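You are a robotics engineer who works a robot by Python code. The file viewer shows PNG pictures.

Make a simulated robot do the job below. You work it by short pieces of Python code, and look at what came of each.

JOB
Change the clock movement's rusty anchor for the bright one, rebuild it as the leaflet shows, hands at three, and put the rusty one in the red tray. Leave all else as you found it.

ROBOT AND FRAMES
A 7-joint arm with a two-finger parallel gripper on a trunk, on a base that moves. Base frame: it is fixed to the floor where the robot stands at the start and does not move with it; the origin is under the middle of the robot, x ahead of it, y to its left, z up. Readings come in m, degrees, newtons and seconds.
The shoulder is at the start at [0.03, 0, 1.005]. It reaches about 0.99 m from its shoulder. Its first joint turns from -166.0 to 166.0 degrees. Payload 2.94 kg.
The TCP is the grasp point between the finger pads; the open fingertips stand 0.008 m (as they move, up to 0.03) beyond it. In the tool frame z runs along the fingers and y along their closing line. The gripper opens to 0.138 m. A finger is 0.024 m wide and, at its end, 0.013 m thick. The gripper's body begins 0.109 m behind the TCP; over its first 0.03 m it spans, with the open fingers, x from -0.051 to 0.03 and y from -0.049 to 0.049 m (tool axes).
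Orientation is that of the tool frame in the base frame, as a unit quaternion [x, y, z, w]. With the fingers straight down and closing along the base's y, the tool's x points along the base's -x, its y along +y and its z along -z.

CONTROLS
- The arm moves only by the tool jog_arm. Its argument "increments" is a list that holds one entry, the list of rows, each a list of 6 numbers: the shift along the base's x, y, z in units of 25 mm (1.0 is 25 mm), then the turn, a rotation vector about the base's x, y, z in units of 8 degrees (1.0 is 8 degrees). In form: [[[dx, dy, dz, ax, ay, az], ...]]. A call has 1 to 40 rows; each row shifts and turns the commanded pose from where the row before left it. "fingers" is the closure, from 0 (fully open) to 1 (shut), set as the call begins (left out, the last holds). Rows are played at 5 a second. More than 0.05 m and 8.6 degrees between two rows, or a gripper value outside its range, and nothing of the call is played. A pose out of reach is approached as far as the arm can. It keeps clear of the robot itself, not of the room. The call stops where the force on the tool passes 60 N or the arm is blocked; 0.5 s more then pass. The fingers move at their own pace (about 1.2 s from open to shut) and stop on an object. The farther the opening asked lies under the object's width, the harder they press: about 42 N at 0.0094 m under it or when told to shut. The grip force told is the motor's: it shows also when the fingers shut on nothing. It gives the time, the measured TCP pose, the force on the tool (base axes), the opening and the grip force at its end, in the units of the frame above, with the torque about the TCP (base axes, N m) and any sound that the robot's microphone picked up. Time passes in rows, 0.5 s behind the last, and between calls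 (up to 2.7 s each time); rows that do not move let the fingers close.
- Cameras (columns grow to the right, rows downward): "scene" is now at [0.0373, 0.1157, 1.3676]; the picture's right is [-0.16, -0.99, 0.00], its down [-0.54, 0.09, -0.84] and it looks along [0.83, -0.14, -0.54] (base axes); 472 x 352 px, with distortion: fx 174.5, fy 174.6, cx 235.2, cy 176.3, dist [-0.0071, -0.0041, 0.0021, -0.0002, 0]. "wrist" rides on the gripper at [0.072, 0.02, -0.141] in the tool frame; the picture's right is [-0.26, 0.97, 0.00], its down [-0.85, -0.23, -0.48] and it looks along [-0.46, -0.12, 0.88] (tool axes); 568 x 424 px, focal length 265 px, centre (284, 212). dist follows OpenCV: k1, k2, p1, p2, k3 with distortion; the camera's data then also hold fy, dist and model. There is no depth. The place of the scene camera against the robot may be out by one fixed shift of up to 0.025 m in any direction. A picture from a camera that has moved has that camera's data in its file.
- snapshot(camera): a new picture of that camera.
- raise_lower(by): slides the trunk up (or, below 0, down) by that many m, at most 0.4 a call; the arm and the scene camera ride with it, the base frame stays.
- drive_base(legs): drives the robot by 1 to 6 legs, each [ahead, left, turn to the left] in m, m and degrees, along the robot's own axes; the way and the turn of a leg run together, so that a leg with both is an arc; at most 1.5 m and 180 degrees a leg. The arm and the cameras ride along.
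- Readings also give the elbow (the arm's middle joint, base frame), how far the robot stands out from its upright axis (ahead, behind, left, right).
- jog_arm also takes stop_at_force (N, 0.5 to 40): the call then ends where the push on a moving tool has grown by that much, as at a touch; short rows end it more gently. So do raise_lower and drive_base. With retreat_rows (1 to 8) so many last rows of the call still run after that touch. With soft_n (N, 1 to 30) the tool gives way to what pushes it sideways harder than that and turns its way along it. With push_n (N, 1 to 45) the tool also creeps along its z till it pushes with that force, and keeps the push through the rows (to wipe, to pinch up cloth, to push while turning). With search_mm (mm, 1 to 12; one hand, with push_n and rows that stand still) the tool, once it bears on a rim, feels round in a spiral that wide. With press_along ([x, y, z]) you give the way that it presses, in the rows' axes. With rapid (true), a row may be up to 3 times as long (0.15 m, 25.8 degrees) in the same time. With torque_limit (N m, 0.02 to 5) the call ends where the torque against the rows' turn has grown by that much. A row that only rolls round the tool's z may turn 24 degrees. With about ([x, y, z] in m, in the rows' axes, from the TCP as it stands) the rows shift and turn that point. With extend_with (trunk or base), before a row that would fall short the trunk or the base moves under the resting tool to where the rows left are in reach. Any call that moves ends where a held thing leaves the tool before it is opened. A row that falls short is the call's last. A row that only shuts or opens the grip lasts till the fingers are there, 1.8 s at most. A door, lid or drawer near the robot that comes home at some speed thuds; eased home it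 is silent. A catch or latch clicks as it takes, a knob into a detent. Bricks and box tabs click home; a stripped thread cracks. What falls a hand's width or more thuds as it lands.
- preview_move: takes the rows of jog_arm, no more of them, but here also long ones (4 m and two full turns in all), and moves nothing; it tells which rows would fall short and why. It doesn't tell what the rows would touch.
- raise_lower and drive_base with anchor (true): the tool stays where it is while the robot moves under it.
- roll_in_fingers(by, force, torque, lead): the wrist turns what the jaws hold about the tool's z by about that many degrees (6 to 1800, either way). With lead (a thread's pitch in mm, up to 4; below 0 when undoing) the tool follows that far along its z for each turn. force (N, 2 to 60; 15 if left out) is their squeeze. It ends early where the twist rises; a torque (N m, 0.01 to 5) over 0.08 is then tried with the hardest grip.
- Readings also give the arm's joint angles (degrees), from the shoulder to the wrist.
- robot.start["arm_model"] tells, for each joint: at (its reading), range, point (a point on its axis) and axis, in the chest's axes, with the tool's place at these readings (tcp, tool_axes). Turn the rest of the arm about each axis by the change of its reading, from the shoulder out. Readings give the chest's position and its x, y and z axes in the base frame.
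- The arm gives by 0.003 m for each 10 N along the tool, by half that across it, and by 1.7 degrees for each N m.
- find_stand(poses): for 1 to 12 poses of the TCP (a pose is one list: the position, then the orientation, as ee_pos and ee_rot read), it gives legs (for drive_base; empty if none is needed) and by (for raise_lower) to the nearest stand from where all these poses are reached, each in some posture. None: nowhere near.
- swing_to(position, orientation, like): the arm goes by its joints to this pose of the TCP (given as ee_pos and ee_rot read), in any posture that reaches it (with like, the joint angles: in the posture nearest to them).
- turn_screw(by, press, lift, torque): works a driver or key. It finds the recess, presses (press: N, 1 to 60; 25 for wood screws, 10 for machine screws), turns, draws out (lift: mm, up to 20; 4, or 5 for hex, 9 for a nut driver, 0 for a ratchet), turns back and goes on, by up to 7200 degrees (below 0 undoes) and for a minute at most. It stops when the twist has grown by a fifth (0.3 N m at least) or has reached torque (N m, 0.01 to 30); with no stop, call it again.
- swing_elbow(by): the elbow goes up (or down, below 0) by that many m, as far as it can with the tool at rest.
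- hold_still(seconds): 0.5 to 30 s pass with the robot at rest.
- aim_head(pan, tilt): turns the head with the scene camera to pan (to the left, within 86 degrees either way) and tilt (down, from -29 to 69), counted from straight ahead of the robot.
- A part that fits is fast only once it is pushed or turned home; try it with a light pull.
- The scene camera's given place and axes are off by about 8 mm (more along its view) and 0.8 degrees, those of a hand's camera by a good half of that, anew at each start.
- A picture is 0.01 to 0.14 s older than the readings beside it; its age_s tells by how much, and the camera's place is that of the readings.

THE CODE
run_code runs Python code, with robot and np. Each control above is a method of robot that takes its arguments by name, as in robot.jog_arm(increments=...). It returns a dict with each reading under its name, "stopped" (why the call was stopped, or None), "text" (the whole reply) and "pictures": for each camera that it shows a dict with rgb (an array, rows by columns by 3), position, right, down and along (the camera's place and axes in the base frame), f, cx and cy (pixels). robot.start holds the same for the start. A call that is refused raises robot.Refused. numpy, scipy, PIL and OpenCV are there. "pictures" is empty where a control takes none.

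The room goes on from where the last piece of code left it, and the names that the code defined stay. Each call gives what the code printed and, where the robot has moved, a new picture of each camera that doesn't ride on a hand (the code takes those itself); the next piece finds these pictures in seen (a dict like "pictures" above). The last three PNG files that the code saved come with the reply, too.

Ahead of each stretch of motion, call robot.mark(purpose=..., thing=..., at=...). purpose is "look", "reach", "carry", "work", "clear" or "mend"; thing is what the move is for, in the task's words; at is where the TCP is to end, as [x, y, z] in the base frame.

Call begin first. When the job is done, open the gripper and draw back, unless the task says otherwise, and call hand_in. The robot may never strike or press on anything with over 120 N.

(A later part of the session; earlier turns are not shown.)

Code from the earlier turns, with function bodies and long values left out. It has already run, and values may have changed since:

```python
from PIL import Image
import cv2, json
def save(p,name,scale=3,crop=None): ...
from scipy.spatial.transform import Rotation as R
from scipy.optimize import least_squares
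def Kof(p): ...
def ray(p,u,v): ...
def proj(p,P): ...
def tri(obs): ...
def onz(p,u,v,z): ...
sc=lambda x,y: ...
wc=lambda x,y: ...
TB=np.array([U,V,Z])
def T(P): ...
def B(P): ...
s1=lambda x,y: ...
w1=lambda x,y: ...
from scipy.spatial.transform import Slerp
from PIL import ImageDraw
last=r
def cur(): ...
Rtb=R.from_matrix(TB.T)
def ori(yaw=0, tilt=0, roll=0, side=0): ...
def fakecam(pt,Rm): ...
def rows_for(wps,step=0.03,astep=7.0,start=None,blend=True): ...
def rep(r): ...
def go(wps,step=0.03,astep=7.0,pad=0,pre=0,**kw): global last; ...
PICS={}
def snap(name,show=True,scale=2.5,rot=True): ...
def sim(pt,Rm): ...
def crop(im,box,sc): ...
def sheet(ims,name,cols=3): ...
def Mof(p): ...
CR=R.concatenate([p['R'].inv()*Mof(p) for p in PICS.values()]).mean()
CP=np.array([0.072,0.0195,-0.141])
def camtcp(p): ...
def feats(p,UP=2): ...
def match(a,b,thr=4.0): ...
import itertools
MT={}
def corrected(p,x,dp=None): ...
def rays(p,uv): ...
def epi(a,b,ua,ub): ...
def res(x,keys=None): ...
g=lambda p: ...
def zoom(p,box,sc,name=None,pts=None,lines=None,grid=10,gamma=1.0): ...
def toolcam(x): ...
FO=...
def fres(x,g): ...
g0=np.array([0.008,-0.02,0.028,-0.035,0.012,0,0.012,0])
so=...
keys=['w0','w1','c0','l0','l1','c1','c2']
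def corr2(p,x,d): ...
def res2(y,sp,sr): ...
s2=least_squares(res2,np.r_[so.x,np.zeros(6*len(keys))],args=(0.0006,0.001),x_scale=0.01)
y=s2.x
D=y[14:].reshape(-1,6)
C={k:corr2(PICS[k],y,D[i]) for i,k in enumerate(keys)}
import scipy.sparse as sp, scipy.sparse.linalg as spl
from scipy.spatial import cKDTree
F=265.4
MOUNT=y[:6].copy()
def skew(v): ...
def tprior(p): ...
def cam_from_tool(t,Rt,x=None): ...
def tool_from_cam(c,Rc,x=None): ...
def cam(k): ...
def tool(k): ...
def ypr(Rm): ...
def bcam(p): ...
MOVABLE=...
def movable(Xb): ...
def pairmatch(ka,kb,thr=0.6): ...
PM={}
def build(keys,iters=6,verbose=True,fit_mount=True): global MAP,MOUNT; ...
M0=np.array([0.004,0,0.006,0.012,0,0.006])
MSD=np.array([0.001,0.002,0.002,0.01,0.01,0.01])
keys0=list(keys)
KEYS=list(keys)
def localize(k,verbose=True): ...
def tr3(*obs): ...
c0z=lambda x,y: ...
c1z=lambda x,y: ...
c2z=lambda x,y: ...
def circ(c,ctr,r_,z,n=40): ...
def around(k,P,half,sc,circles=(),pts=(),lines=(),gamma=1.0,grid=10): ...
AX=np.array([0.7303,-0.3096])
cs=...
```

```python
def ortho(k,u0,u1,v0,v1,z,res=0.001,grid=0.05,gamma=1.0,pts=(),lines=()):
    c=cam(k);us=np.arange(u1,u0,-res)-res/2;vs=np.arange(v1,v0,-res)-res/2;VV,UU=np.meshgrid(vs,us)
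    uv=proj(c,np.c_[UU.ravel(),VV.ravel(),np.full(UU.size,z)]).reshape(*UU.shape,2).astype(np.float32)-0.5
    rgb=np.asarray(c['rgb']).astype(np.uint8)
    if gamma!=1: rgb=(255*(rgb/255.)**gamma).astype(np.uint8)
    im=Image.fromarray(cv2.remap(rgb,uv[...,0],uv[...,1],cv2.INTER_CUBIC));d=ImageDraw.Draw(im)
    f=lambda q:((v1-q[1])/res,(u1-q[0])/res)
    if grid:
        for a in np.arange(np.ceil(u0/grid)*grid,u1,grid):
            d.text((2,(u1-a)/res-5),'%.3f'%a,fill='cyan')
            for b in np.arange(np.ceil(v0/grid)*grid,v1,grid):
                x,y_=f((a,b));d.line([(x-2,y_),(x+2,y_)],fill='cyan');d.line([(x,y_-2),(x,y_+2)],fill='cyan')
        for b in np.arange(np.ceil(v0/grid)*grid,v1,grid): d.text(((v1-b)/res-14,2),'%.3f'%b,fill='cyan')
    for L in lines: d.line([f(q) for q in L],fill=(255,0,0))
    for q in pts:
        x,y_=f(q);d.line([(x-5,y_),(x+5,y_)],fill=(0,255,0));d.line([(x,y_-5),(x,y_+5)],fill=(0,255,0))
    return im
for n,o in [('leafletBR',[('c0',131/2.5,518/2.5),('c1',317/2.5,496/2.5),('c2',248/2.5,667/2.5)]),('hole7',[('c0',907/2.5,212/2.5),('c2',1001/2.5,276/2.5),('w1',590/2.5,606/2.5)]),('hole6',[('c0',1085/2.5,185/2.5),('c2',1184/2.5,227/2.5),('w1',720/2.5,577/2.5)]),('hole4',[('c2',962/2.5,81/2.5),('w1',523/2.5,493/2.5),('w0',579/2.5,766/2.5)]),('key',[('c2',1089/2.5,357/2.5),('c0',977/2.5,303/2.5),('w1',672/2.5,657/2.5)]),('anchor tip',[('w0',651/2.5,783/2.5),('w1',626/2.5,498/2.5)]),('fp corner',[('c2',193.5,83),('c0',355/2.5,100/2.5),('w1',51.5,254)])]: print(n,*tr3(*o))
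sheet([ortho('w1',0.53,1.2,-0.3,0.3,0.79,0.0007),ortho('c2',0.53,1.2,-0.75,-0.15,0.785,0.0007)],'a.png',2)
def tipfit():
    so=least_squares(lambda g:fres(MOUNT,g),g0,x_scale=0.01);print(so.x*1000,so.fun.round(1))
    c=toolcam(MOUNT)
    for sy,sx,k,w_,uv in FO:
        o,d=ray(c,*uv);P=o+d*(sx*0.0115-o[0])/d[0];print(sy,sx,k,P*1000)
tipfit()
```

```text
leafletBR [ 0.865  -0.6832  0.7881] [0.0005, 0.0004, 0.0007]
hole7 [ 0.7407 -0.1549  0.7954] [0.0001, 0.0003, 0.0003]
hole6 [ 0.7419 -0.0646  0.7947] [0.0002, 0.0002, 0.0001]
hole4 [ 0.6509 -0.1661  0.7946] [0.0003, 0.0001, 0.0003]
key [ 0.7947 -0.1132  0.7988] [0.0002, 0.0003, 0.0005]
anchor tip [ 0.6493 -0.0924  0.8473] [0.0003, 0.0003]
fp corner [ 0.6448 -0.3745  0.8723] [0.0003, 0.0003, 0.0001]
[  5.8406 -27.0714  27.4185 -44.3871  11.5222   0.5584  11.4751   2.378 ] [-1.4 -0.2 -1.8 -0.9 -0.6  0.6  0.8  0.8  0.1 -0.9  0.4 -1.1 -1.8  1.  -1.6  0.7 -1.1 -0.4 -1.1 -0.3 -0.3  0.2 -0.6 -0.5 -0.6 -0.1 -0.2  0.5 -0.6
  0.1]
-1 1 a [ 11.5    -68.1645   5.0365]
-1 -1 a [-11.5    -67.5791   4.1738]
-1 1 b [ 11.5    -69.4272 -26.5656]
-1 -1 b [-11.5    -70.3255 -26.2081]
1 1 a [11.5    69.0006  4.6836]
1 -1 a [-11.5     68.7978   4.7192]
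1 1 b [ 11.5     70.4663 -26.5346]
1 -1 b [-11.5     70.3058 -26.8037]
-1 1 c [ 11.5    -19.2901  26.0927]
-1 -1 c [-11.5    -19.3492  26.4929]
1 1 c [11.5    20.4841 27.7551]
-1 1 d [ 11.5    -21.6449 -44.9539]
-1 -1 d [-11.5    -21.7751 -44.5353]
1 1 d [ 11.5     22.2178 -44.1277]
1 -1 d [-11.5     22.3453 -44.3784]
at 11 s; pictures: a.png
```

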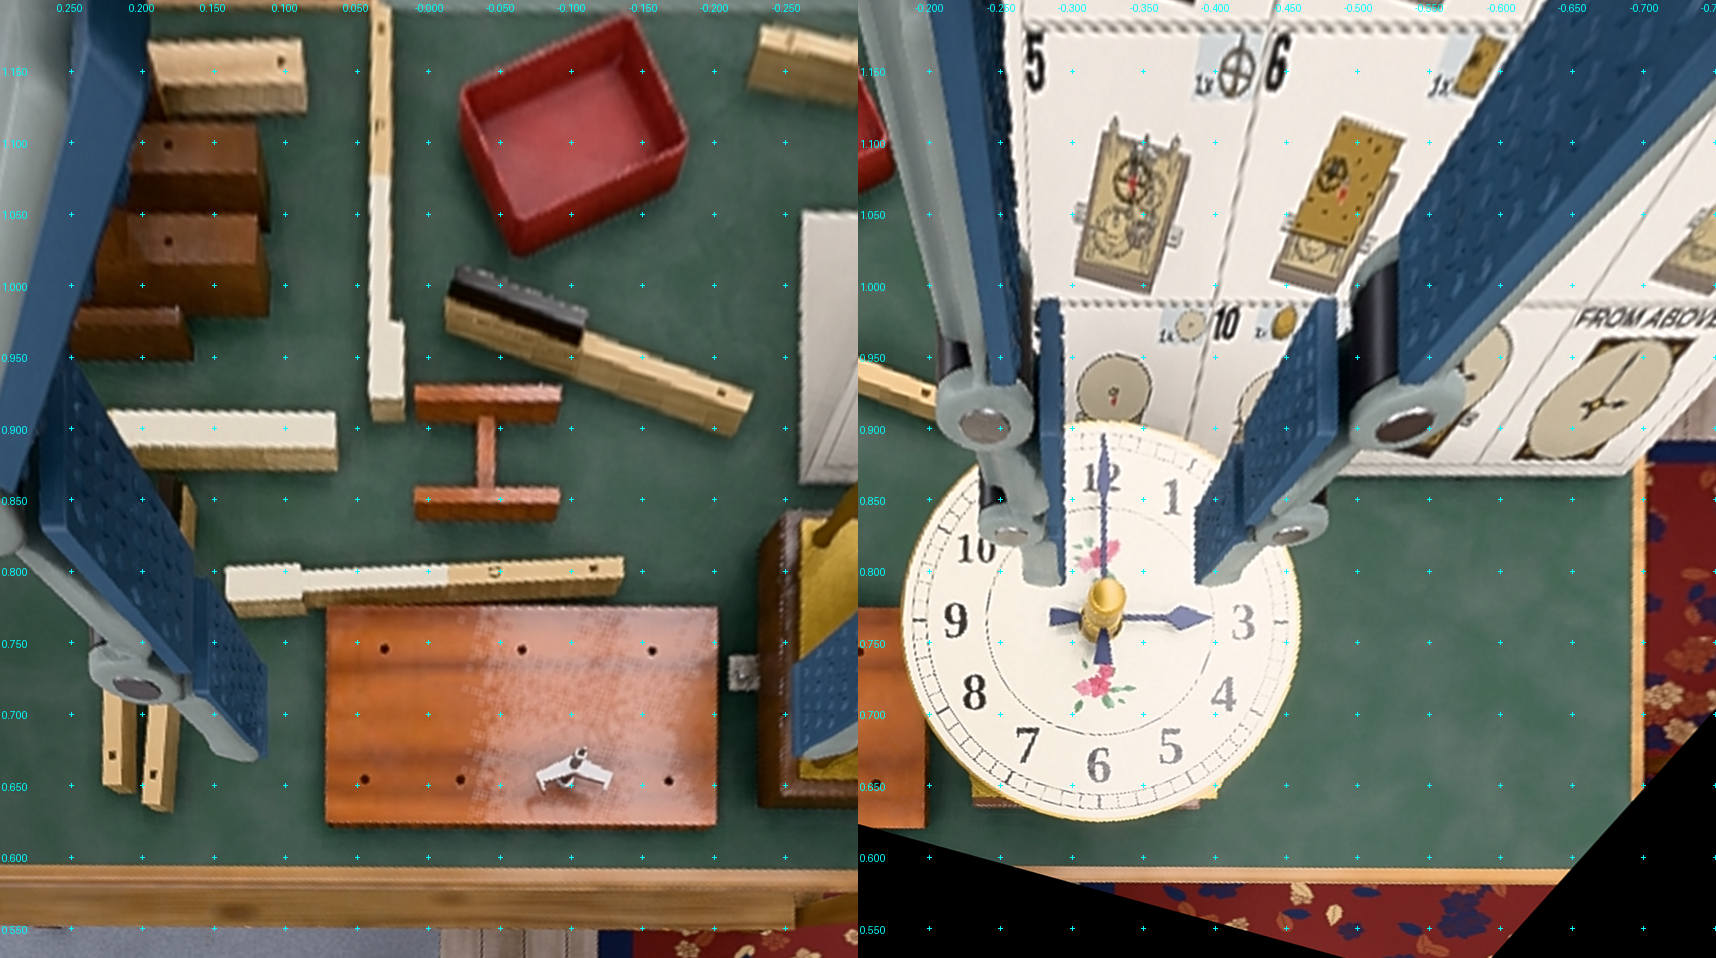

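```python
TIP=0.027
EST=None  # (reading it belongs to, pos, rot)
def cur():
    if EST is not None and EST[0] is last: return EST[1].copy(),EST[2]
    return np.array(last['ee_pos'],float),R.from_quat(last['ee_rot'])
def snap(name,show=False,scale=2.5,key=False,verbose=True):
    global EST
    p=dict(robot.snapshot(camera='wrist')['pictures']['wrist']); p['tcp'],p['R']=np.array(last['ee_pos'],float),R.from_quat(last['ee_rot']);p['w']=last['grip_width']; PICS[name]=p
    localize(name,verbose); t,Rt=tool(name); EST=(last,B(t),Rt)
    if key: KEYS.append(name)
    if show: save(p,name+'.png',scale)
    return p
def rep(r):
    print('read',T(r['ee_pos']),'ypr',ypr(R.from_quat(r['ee_rot'])).round(2),'F',T(r['contact_force']).round(1),'tq',T(r['torque']).round(2),'w',r['grip_width'],'ff',r['finger_force'],'stop',r['stopped'],'j',r['joint angles'],'t',r['time'])
    ex=[l for l in r['text'].split('\n') if not any(l.startswith(k) for k in ('time','ee_','contact_force','torque:','grip_width','finger_force','joint angles','elbow','trunk travel','robot x','stands','chest','head pan','joints allow'))]
    if ex: print('   ',ex)
def clo(w): return float(np.clip(1-(w-0.0011)/0.1367,0,1))
def mark(purpose,thing,at): robot.mark(purpose=purpose,thing=thing,at=[float(x) for x in B(at)])
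snap('c2b')
mark('reach','hand cap',[*AX,0.958])
go([([*AX,0.975],ori()),([*AX,0.958],ori())],step=[0.025,0.009],pad=1,fingers=clo(0.028))
snap('cap0',key=True)
around('cap0',[*AX,0.93],70,9,[(AX,0.0062,0.9415),(AX,0.0075,0.928)]).save('a.png')
```

```text
c2b tcp [ 0.727  -0.3116  1.0222] ypr [ 0.14 -0.03 -0.05] n 489 med 0.13 sd [0.06 0.06 0.05] vs reading [ 0.5 -0.6 -0.1]
read [ 0.7299 -0.3101  0.9551] ypr [ 0.25 -0.03  0.23] F [1.  0.5 0. ] tq [ 0.03 -0.03  0.  ] w 0.0268 ff 0.1 stop None j [-3.3, 21.1, -13.7, 91.7, 5.4, 67.8, -11.5] t 11.8
cap0 tcp [ 0.7305 -0.3101  0.9563] ypr [ 0.19 -0.04  0.05] n 247 med 0.39 sd [0.1  0.1  0.09] vs reading [ 1.1 -0.1  0.4]
at 12 s; pictures: scene, a.png
```

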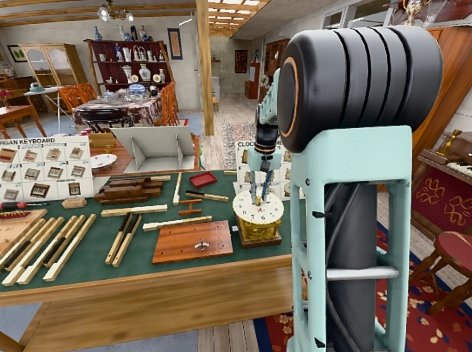

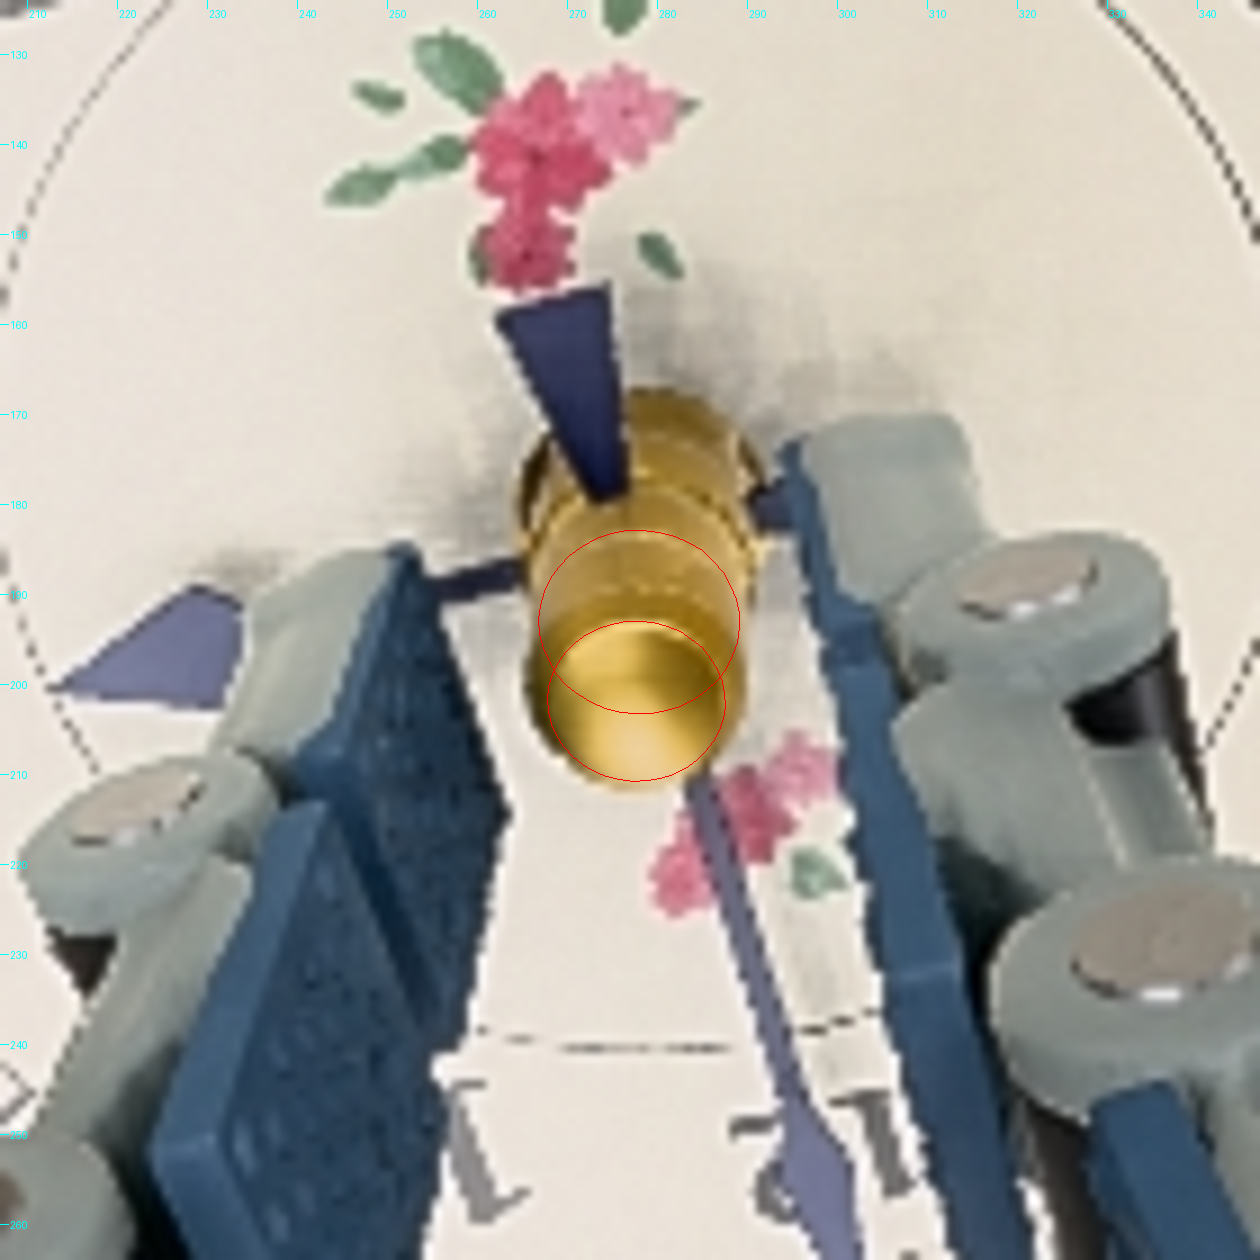

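```python
build(KEYS); snap('cap0b')
go([([*AX,0.9585],ori())],pad=3,fingers=clo(0.007))
snap('cap1')
mark('work','hand cap',[*AX,0.98])
go([([*AX,0.966],ori())],step=0.002,stop_at_force=12)
snap('cap2')
sheet([around(k,[*AX,0.93],40,10,[(AX,0.0062,0.9415),(AX,0.0075,0.928)]) for k in ('cap1','cap2')],'a.png',2)
```

```text
landmarks 1847 obs 4427 med 0.091 mount [ 4.2564 -0.8793  5.    ] [0.5147 0.0172 0.4652] cam in tool [ 0.0693  0.0232 -0.1362] sd [0.9584 0.7625 0.7899]
cap0b tcp [ 0.7302 -0.3101  0.956 ] ypr [ 0.2  -0.03  0.06] n 537 med 0.12 sd [0.04 0.05 0.04] vs reading [ 0.8 -0.   0.2]
read [ 0.7315 -0.3095  0.9573] ypr [ 0.25 -0.02  0.11] F [-0.6  0.1 -0.5] tq [-0.01  0.02  0.  ] w 0.0162 ff 36.5 stop None j [-3.3, 21.0, -13.7, 91.5, 5.3, 68.1, -11.5] t 12.7
    ['mean force: [-0.09, -0.31, -0.05]']
cap1 tcp [ 0.7303 -0.31    0.9579] ypr [ 0.18 -0.02  0.05] n 425 med 0.28 sd [0.05 0.07 0.05] vs reading [-0.4 -0.6  0.7]
read [ 0.7304 -0.3094  0.9667] ypr [-0.32 -0.1  -0.13] F [ 0.6 -0.3  0. ] tq [-0.01  0.    0.  ] w 0.0162 ff 36.5 stop None j [-3.5, 20.6, -13.8, 90.7, 5.2, 69.3, -10.8] t 14.0
    ['heard: pop']
cap2 tcp [ 0.7299 -0.3089  0.9664] ypr [-0.32 -0.05  0.05] n 417 med 0.29 sd [0.06 0.07 0.06] vs reading [-1.   0.5 -0.4]
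at 14 s; pictures: scene, a.png
```

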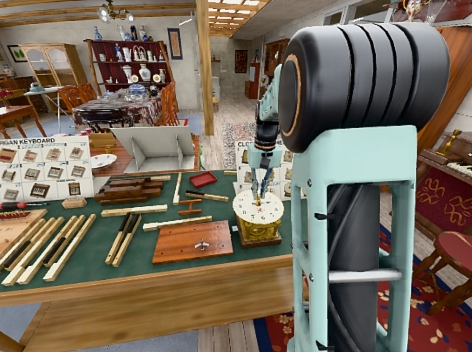

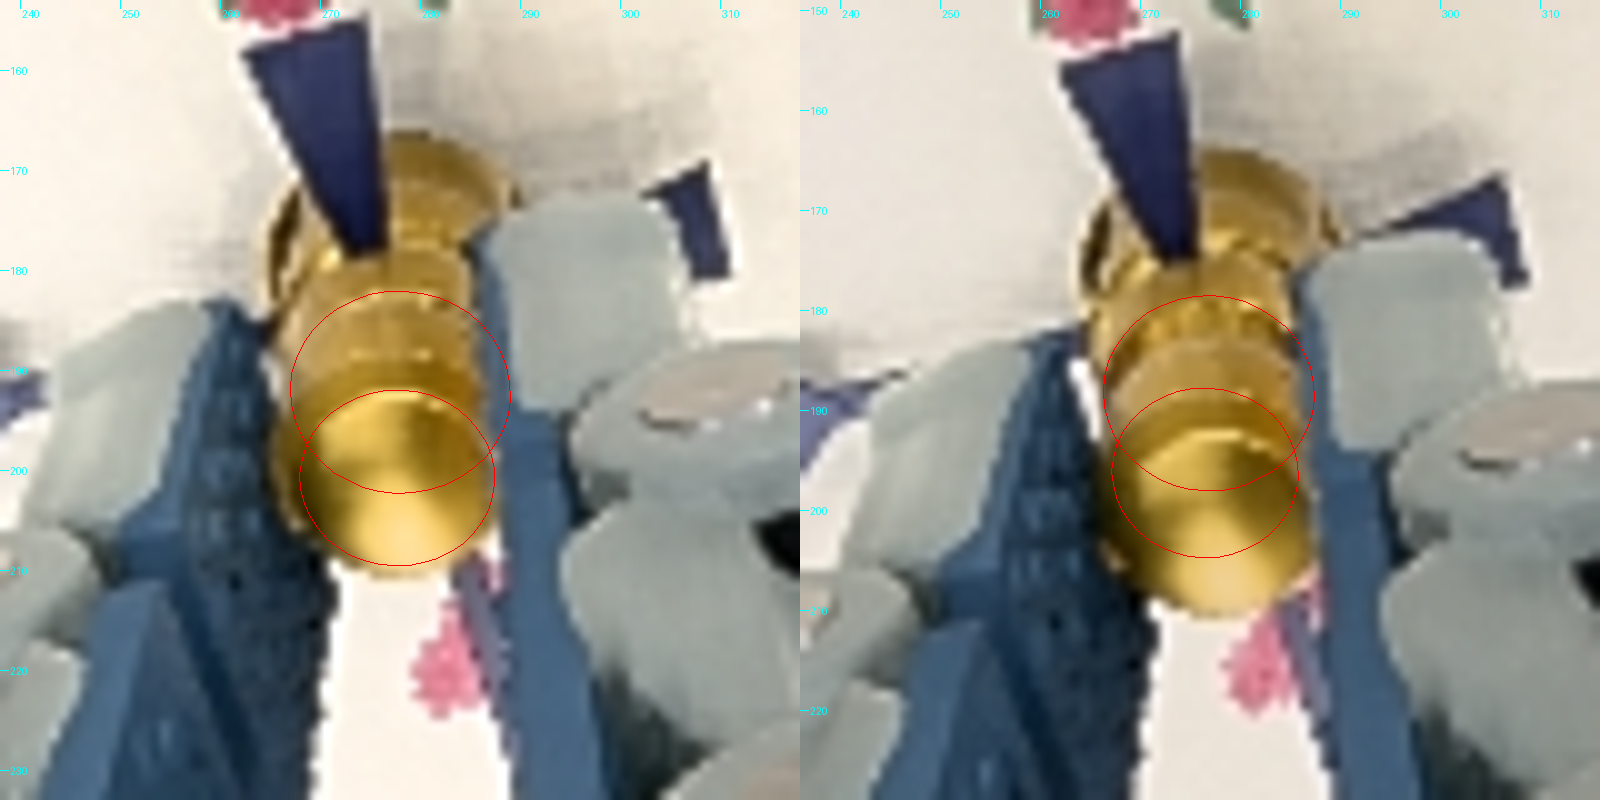

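```python
def path_rows(wps,vmax=0.04,rnd=0.03,acc=0.014,astep=7.5,start=None,v0=0.006,v1=0.004):
    """flowing path through table-frame waypoints [(pos,rot)], corners rounded, eased at both ends"""
    p,Rm=cur() if start is None else start
    P=[T(p)];Rs=[Rm]
    for q,Q in wps: P.append(np.array(q,float));Rs.append(Q if Q is not None else Rs[-1])
    n=len(P);L=[np.linalg.norm(P[i+1]-P[i]) for i in range(n-1)]
    sl=Slerp(np.arange(n),R.concatenate(Rs));lin=lambda s_:P[min(int(s_),n-2)]+(s_-min(int(s_),n-2))*(P[min(int(s_),n-2)+1]-P[min(int(s_),n-2)])
    ss=np.linspace(0,n-1,200*(n-1)+1);pts=np.array([lin(s_) for s_ in ss])
    for i in range(1,n-1):
        r_=min(rnd[i-1] if isinstance(rnd,(list,tuple)) else rnd,L[i-1]*0.5,L[i]*0.5)
        if r_<1e-4: continue
        a,b=i-r_/L[i-1],i+r_/L[i];m=(ss>=a)&(ss<=b);t=np.where(ss[m]<i,0.5*(ss[m]-a)/(i-a),0.5+0.5*(ss[m]-i)/(b-i))[:,None]
        pts[m]=(1-t)**2*lin(a)+2*t*(1-t)*P[i]+t**2*lin(b)
    rot=sl(ss);ds=np.linalg.norm(np.diff(pts,axis=0),axis=1);da=np.degrees((rot[1:]*rot[:-1].inv()).magnitude())
    de=np.maximum(ds,da/astep*vmax);S=np.r_[0,np.cumsum(de)];Sm=(S[1:]+S[:-1])/2
    v=np.minimum(vmax,np.minimum(np.sqrt(v0**2+2*acc*Sm),np.sqrt(v1**2+2*acc*(S[-1]-Sm))))
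    tt=np.r_[0,np.cumsum(de/v)];N=max(1,int(np.ceil(tt[-1])));sk=np.interp(np.linspace(0,tt[-1],N+1),tt,ss)
    Q=np.c_[[np.interp(sk,ss,pts[:,j]) for j in range(3)]].T;RQ=sl(sk)
    return [[float(x) for x in np.r_[B(Q[i+1]-Q[i])/0.025,(RQ[i+1]*RQ[i].inv()).as_rotvec(degrees=True)/8]] for i in range(N)]
def fly(wps,pad=1,pre=0,vmax=0.04,rnd=0.03,acc=0.014,v0=0.006,v1=0.004,astep=7.5,**kw):
    global last
    rows=[[0.]*6]*pre+path_rows(wps,vmax,rnd,acc,astep,v0=v0,v1=v1)+[[0.]*6]*pad
    last=robot.jog_arm(increments=[rows],**kw); rep(last); return last
SEAT={'cap':tool('cap1')}; PARK={}
pc=[0.742,-0.105]
mark('carry','hand cap',[*pc,0.825])
fly([([*AX,0.995],ori()),([0.74,-0.13,0.985],ori()),([*pc,0.89],ori()),([*pc,0.835],ori())])
snap('cap3',key=True)
go([([*pc,0.820],ori())],step=0.002,stop_at_force=2.5)
snap('cap4',show=True)
```

```text
read [ 0.7416 -0.105   0.8337] ypr [ 0.14  0.24 -0.08] F [-0.1 -0.4 -0.6] tq [ 0.01 -0.01  0.03] w 0.0162 ff 36.7 stop None j [-21.6, 33.2, -8.2, 93.8, 5.6, 53.8, 11.4] t 16.5
cap3 tcp [ 0.742  -0.1061  0.8347] ypr [ 0.1   0.3  -0.02] n 28 med 2.3 sd [0.32 0.27 0.42] vs reading [ 0.1 -1.1  0.4]
read [ 0.7434 -0.1052  0.8234] ypr [ 0.14  0.13 -0.1 ] F [-0.5 -0.2  0.5] tq [ 0.    0.01 -0.02] w 0.0162 ff 36.6 stop stopped in row 8: the force on the tool changed by as much as was asked; the commanded pose now lies on the row's line, as far along as the tool got j [-21.6, 34.0, -8.1, 94.7, 5.6, 51.7, 11.5] t 18.9
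    ["stopped in row 8: the force on the tool changed by as much as was asked; the commanded pose now lies on the row's line, as far along as the tool got"]
cap4 tcp [ 0.7424 -0.1058  0.8236] ypr [ 0.09  0.02 -0.13] n 24 med 2.45 sd [0.29 0.25 0.4 ] vs reading [-0.5 -0.3  0.2]
at 19 s; pictures: scene, cap4.png
```

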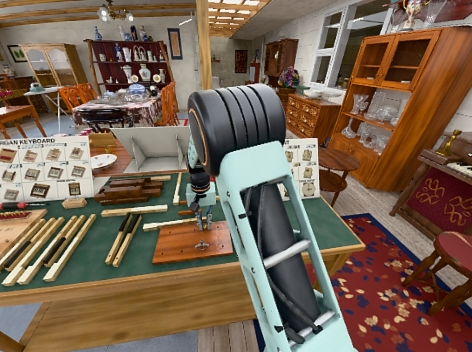

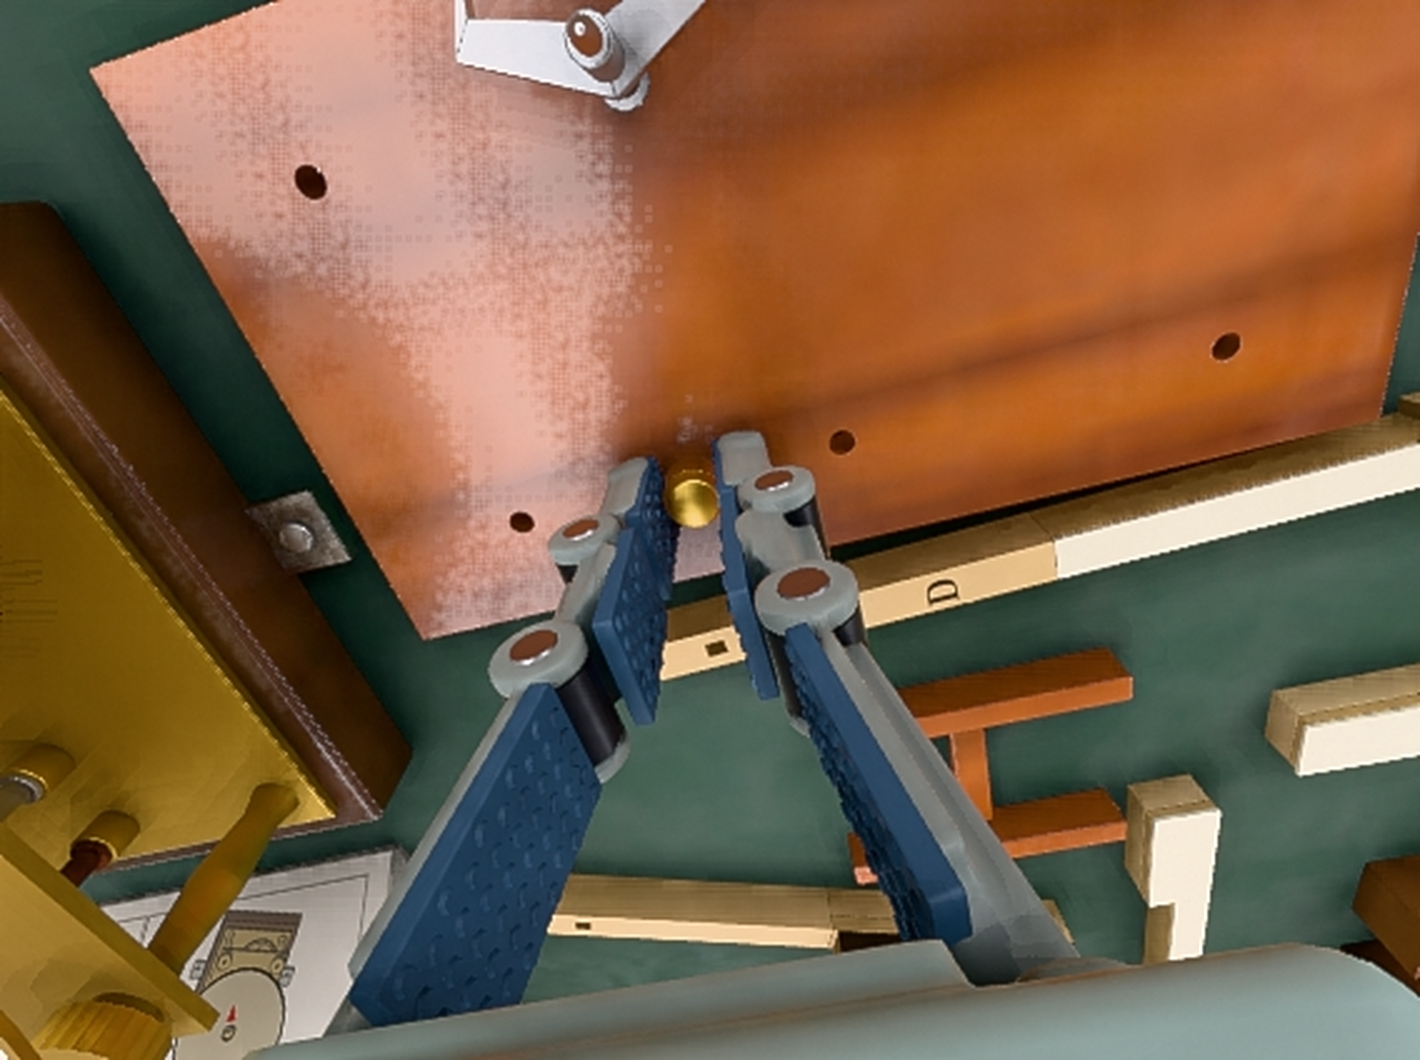

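```python
_loc=localize
def localize(k,verbose=True):
    _loc(k,verbose);p=PICS[k]
    if p['sd'].max()>0.22:
        t0,R0_=tprior(p);p['c'],p['Rc']=cam_from_tool(t0,R0_);p['weak']=True
        if verbose: print('   weak -> readings',T(t0),ypr(R0_).round(2))
for k in('cap3','cap4'): localize(k)
KEYS.remove('cap3')
PARK['cap']=tool('cap4')
mark('clear','hand cap',[*pc,0.87])
go([],pad=2,fingers=clo(0.030))
mark('reach','minute hand',[*AX,0.949])
fly([([*pc,0.89],ori()),([0.74,-0.13,0.99],ori()),([*AX,1.0],ori()),([*AX,0.972],ori())])
snap('min0',key=True)
sheet([around('min0',[*AX,0.93],30,14,[(AX,0.0075,0.929),(AX,0.009,0.919)]),around('min0',[*AX,0.93],30,14)],'a.png',2)
```

```text
cap3 tcp [ 0.742  -0.1061  0.8347] ypr [ 0.1   0.3  -0.02] n 28 med 2.3 sd [0.32 0.27 0.42] vs reading [ 0.1 -1.1  0.4]
   weak -> readings [ 0.7419 -0.105   0.8343] [ 0.12  0.32 -0.01]
cap4 tcp [ 0.7424 -0.1058  0.8236] ypr [ 0.09  0.02 -0.13] n 24 med 2.45 sd [0.29 0.25 0.4 ] vs reading [-0.5 -0.3  0.2]
   weak -> readings [ 0.7429 -0.1055  0.8235] [ 0.09  0.01 -0.14]
read [ 0.7439 -0.1054  0.8244] ypr [0.14 0.   0.  ] F [-0.4  0.5  2.3] tq [-0.01  0.    0.02] w 0.0286 ff 0.0 stop None j [-21.6, 34.0, -8.1, 94.6, 5.6, 51.8, 11.5] t 19.6
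    ['mean force: [0.24, -0.5, 1.52]']
read [ 0.7296 -0.3085  0.97  ] ypr [-0.32 -0.11 -0.02] F [-0.1 -0.1  0.1] tq [-0.02  0.05  0.01] w 0.0286 ff 0.0 stop None j [-3.6, 20.3, -13.9, 90.5, 5.2, 69.7, -10.7] t 22.4
min0 tcp [ 0.7298 -0.3086  0.9707] ypr [-0.32 -0.14  0.03] n 472 med 0.3 sd [0.05 0.06 0.06] vs reading [-0.3 -0.4  0.2]
at 22 s; pictures: scene, a.png
```

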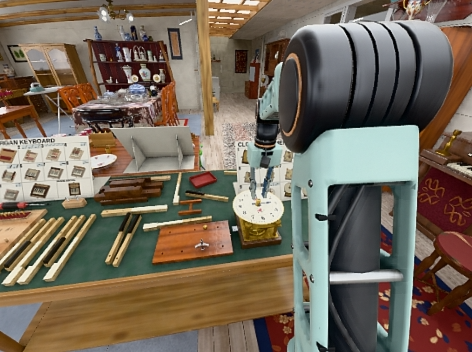

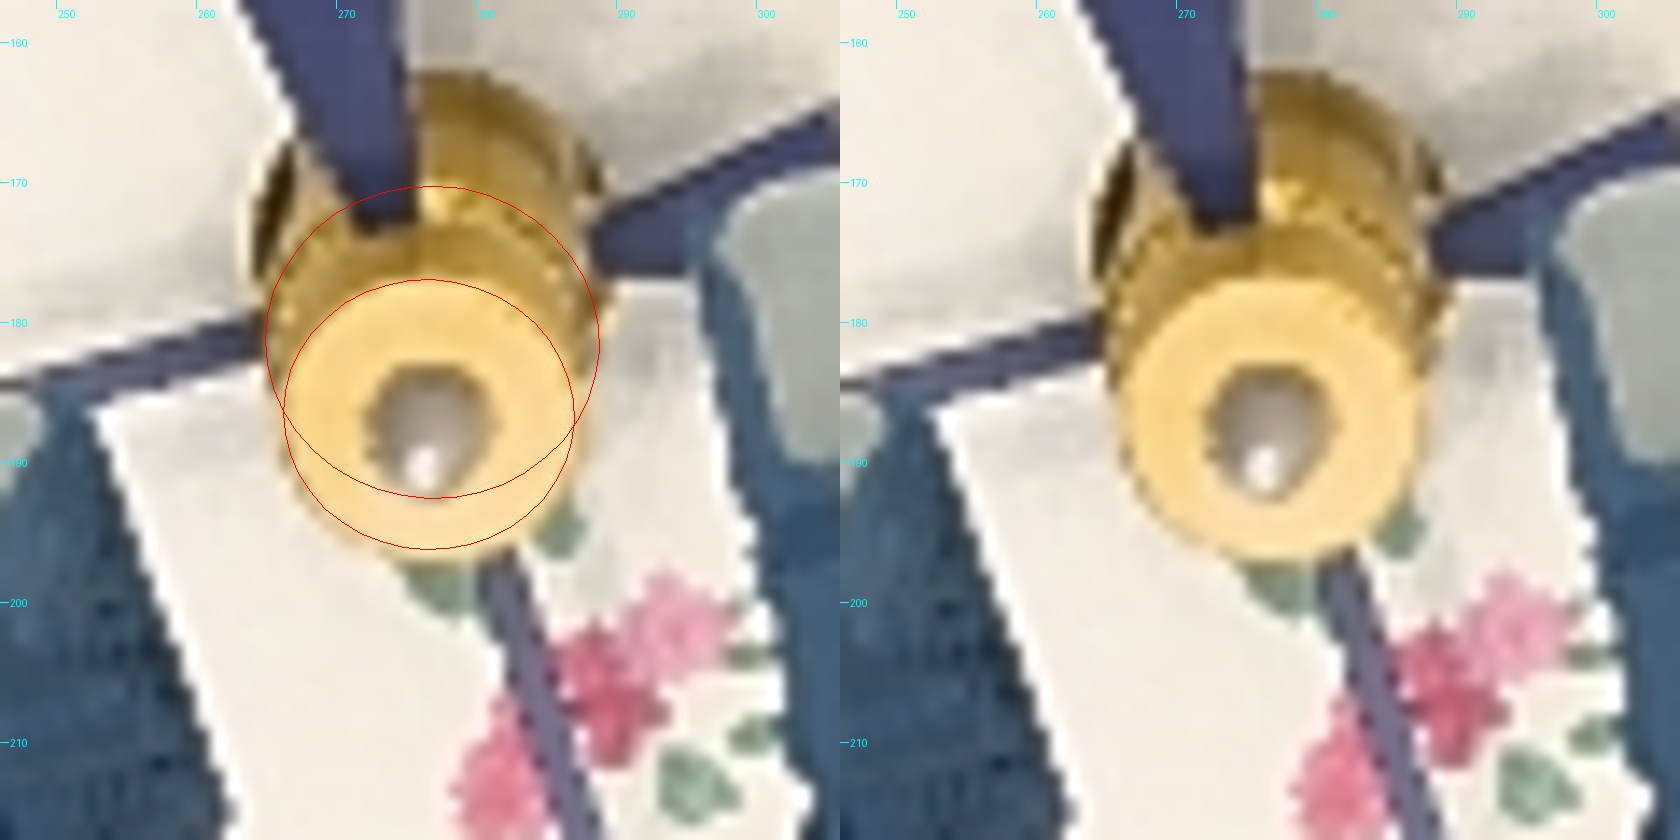

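```python
TIP=0.0285
fly([([*AX,0.9505],ori())],vmax=0.01)
snap('min1')
around('min1',[*AX,0.925],45,10,[(AX,0.008,0.929),(AX,0.009,0.919)]).save('a.png')
```

```text
read [ 0.7307 -0.3129  0.95  ] ypr [ 0.25 -0.11 -0.02] F [-0.1  0.   0. ] tq [ 0.01 -0.01  0.  ] w 0.0286 ff 0.0 stop None j [-3.2, 21.3, -13.7, 92.7, 5.4, 66.6, -11.7] t 23.3
min1 tcp [ 0.7292 -0.311   0.9495] ypr [ 0.21 -0.05 -0.03] n 412 med 0.33 sd [0.06 0.07 0.06] vs reading [-0.8  1.2 -0.4]
at 23 s; pictures: scene, a.png
```

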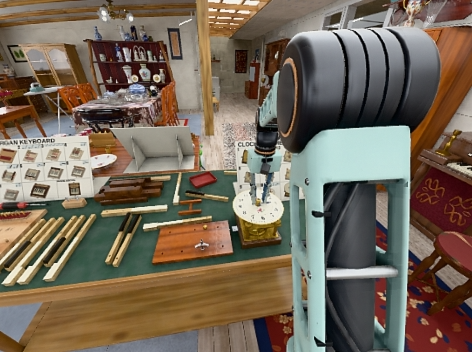

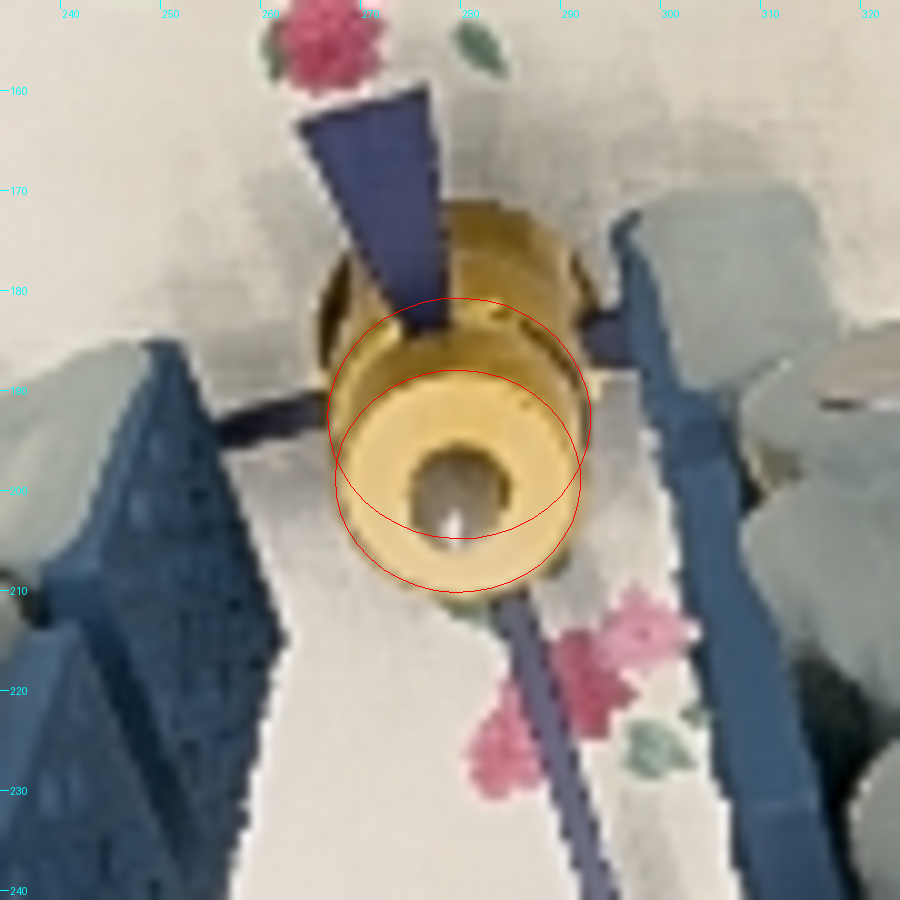

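```python
CMD=[B([0.7292,-0.3108,0.9495]),tool('min1')[1]]
def cur(): return CMD[0].copy(),CMD[1]
def play(rows,**kw):
    global last
    start=cur(); last=robot.jog_arm(increments=[rows],**kw); a=np.array(rows)
    P=[start[0]];Q=[start[1]]
    for r_ in a: P.append(P[-1]+r_[:3]*0.025);Q.append(R.from_rotvec(r_[3:]*8,degrees=True)*Q[-1])
    CMD[0],CMD[1]=P[-1],Q[-1]
    m=np.array(last['ee_pos'])
    if last['stopped'] or any(k in kw for k in('push_n','soft_n')):
        if any(k in kw for k in('push_n','soft_n')) or 'lies on the row' not in str(last['stopped']): CMD[0],CMD[1]=m,R.from_quat(last['ee_rot'])
        else:
            best=None
            for i in range(len(a)):
                d=P[i+1]-P[i]
                if d@d<1e-12: continue
                t=np.clip((m-P[i])@d/(d@d),0,1);e=np.linalg.norm(P[i]+t*d-m)
                if best is None or e<best[0]: best=(e,P[i]+t*d,R.from_rotvec(a[i,3:]*8*t,degrees=True)*Q[i])
            CMD[0],CMD[1]=best[1],best[2]
    rep(last);print('   cmd',T(CMD[0]),ypr(CMD[1]).round(2));return last
def rep(r):
    print('read',T(r['ee_pos']),'ypr',ypr(R.from_quat(r['ee_rot'])).round(2),'F',T(r['contact_force']).round(1),'tq',T(r['torque']).round(2),'w',r['grip_width'],'ff',r['finger_force'],'j',r['joint angles'],'t',r['time'])
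    ex=[l[:400] for l in r['text'].split('\n') if not any(l.startswith(k) for k in ('time','ee_','contact_force','torque:','grip_width','finger_force','joint angles','elbow','trunk travel','robot x','stands','chest','head pan','joints allow'))]
    if ex: print('   ',ex)
def go(wps,step=0.03,astep=7.0,pad=0,pre=0,**kw): return play([[0.]*6]*pre+rows_for(wps,step,astep)+[[0.]*6]*pad,**kw)
def fly(wps,pad=1,pre=0,vmax=0.04,rnd=0.03,acc=0.014,v0=0.006,v1=0.004,astep=7.5,**kw): return play([[0.]*6]*pre+path_rows(wps,vmax,rnd,acc,astep,v0=v0,v1=v1)+[[0.]*6]*pad,**kw)
go([([*AX,0.9503],ori())],pad=3,fingers=clo(0.007))
snap('min2'); SEAT['min']=tool('min2')
mark('work','minute hand',[*AX,0.965])
go([([*AX,0.962],ori())],step=0.002,stop_at_force=12)
snap('min3')
sheet([around(k,[*AX,0.925],45,9,[(AX,0.008,0.929)]) for k in ('min2','min3')],'a.png',2)
```

```text
read [ 0.7304 -0.3096  0.949 ] ypr [ 0.25 -0.21 -0.15] F [ 0.9 -0.9  2. ] tq [-0.04 -0.04  0.  ] w 0.0159 ff 37.5 j [-3.4, 21.2, -13.7, 92.7, 5.3, 66.6, -11.4] t 24.8
    ['mean force: [-0.32, -0.42, 0.53]']
   cmd [ 0.7303 -0.3096  0.9503] [0. 0. 0.]
min2 tcp [ 0.7297 -0.3094  0.9509] ypr [ 0.19 -0.2  -0.06] n 410 med 0.3 sd [0.06 0.07 0.06] vs reading [-1.1  0.2  1.1]
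read [ 0.73   -0.308   0.9618] ypr [ 0.25 -0.11 -0.02] F [-0.3 -0.7 -0.2] tq [ 0.01 -0.    0.03] w 0.0159 ff 37.8 j [-3.4, 20.7, -13.7, 91.4, 5.1, 68.4, -11.2] t 26.3
   cmd [ 0.7303 -0.3096  0.962 ] [0. 0. 0.]
min3 tcp [ 0.7299 -0.3087  0.9618] ypr [ 0.2  -0.07 -0.03] n 398 med 0.3 sd [0.06 0.07 0.06] vs reading [-0.4 -0.9 -0.3]
at 26 s; pictures: scene, a.png
```

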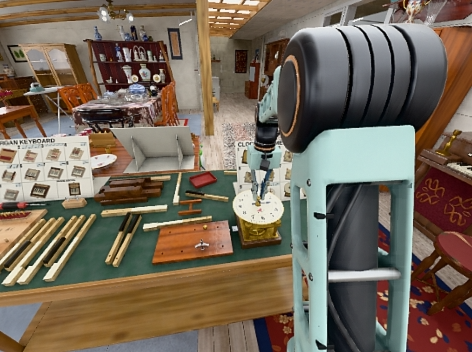

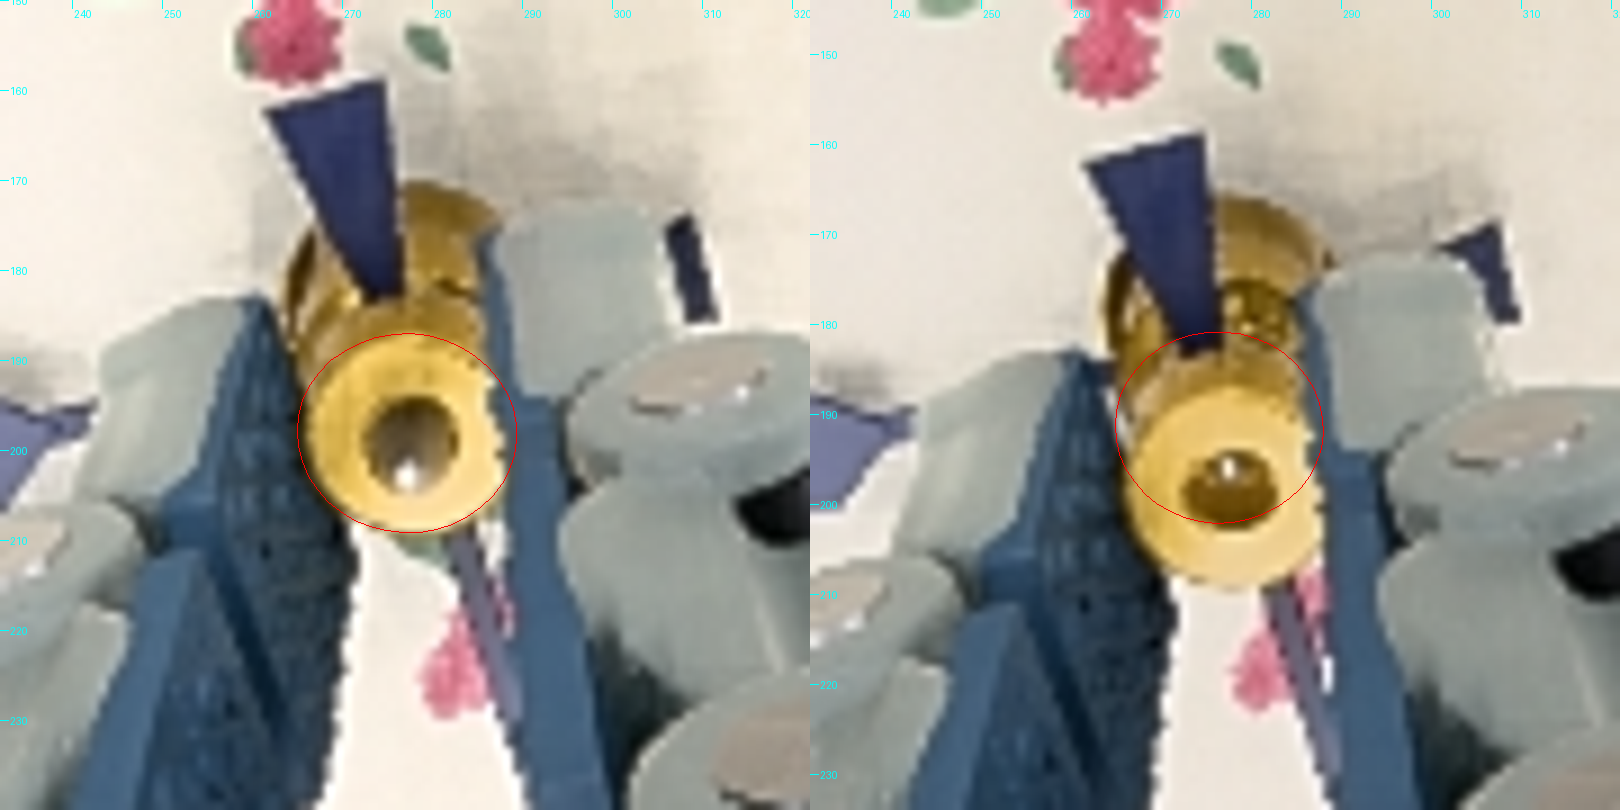

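```python
pm=[0.805,-0.485]
mark('carry','minute hand',[*pm,0.814])
fly([([*AX,0.99],ori()),([0.79,-0.47,0.985],ori(-75)),([*pm,0.90],ori(-90)),([*pm,0.824],ori(-90))],astep=8)
snap('min4',show=True,key=True)
```

```text
read [ 0.804  -0.4856  0.8234] ypr [-90.17   0.09  -0.07] F [-0.7  0.5 -0.6] tq [-0.03  0.05  0.02] w 0.0159 ff 37.8 j [6.3, 50.2, -29.7, 70.6, 24.7, 65.5, 53.2] t 30.2
   cmd [ 0.805 -0.485  0.824] [-90.   0.   0.]
min4 tcp [ 0.8037 -0.4829  0.8228] ypr [-90.18   0.11  -0.03] n 34 med 1.15 sd [0.17 0.21 0.28] vs reading [-0.6  1.6 -0.5]
   weak -> readings [ 0.8043 -0.4845  0.8233] [-90.19   0.09  -0.01]
at 30 s; pictures: scene, min4.png
```

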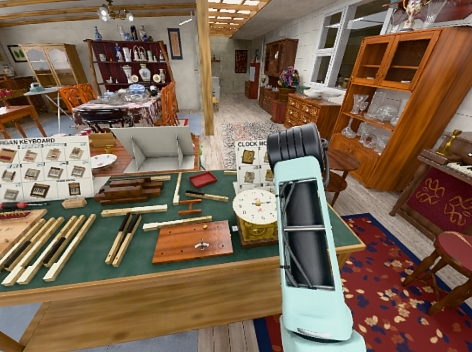

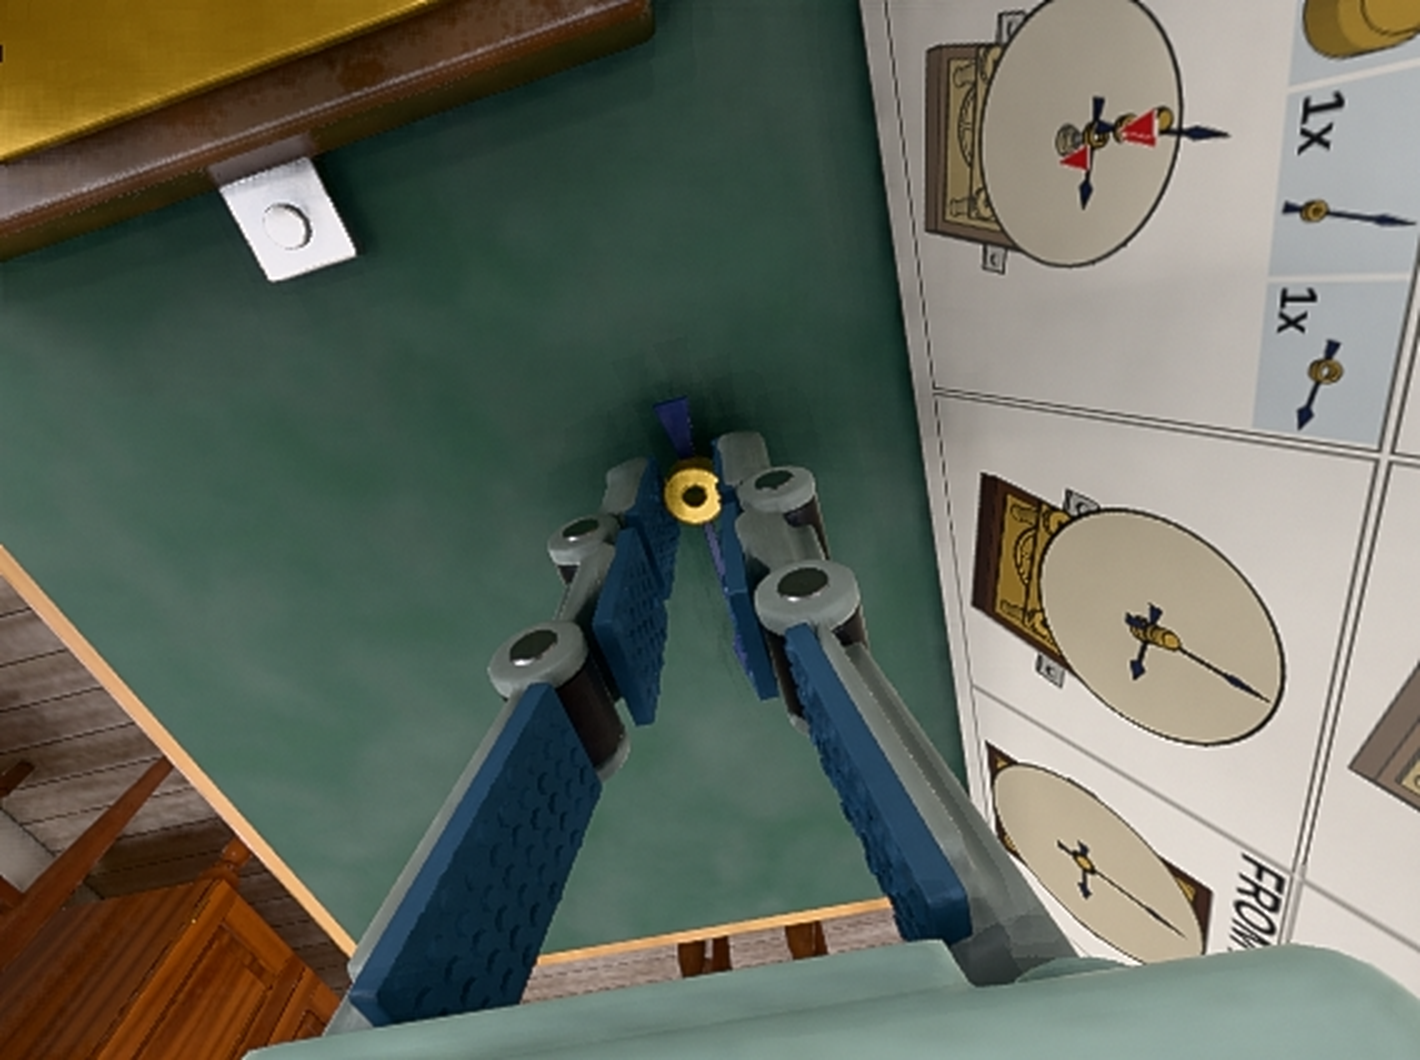

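```python
go([([*pm,0.806],ori(-90))],step=0.002,stop_at_force=2.5)
snap('min5'); PARK['min']=(T(CMD[0]),CMD[1],tool('min5'))
mark('clear','minute hand',[*pm,0.86])
go([],pad=2,fingers=clo(0.031))
snap('min6')
mark('reach','hour hand',[*AX,0.94])
fly([([*pm,0.90],ori(-90)),([0.79,-0.46,0.99],ori(-90)),([*AX,0.995],ori(-90)),([*AX,0.968],ori(-90))])
snap('hr0',show=True,key=True)
sheet([zoom(PICS['min5'],(235,150,325,240),9),zoom(PICS['min6'],(235,150,325,240),9)],'a.png',2)
```

```text
read [ 0.8042 -0.4838  0.8096] ypr [-90.17  -0.07  -0.09] F [ 0.9  0.8 -0.4] tq [-0.02  0.01 -0.01] w 0.0159 ff 37.3 j [6.4, 51.2, -29.3, 70.8, 25.0, 64.3, 53.1] t 32.5
    ["stopped in row 9: the force on the tool changed by as much as was asked; the commanded pose now lies on the row's line, as far along as the tool got"]
   cmd [ 0.805  -0.485   0.8096] [-90.   0.   0.]
min5 tcp [ 0.805  -0.4825  0.8107] ypr [-90.09   0.03  -0.06] n 23 med 1.43 sd [0.19 0.28 0.3 ] vs reading [-0.1  0.9  0.1]
   weak -> readings [ 0.8051 -0.4833  0.8106] [-90.09   0.01  -0.06]
read [ 0.8042 -0.4837  0.8096] ypr [-90.17  -0.07  -0.09] F [ 0.3 -0.3  0.4] tq [-0.05  0.04 -0.03] w 0.0297 ff 1.2 j [6.4, 51.2, -29.3, 70.8, 25.0, 64.2, 53.1] t 33.2
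    ['mean force: [0.16, 0.15, -0.11]']
   cmd [ 0.805  -0.485   0.8096] [-90.   0.   0.]
min6 tcp [ 0.805  -0.4826  0.8106] ypr [-90.08   0.02  -0.06] n 18 med 2.69 sd [0.23 0.36 0.35] vs reading [-0.   0.6  0.1]
   weak -> readings [ 0.8051 -0.4832  0.8106] [-90.09   0.01  -0.06]
read [ 0.7298 -0.3104  0.9678] ypr [-90.17  -0.07  -0.09] F [ 0.5  0.  -0.8] tq [ 0.01 -0.02  0.01] w 0.0297 ff 0.0 j [-16.9, 22.5, -32.0, 90.6, 12.5, 70.5, 73.1] t 36.2
   cmd [ 0.7303 -0.3096  0.968 ] [-90.   0.   0.]
hr0 tcp [ 0.7296 -0.3094  0.9677] ypr [-90.19   0.01  -0.04] n 198 med 0.52 sd [0.2  0.12 0.25] vs reading [ 0.2  0.7 -0.2]
   weak -> readings [ 0.7294 -0.3102  0.9678] [-90.16  -0.07  -0.04]
at 36 s; pictures: scene, hr0.png, a.png
```

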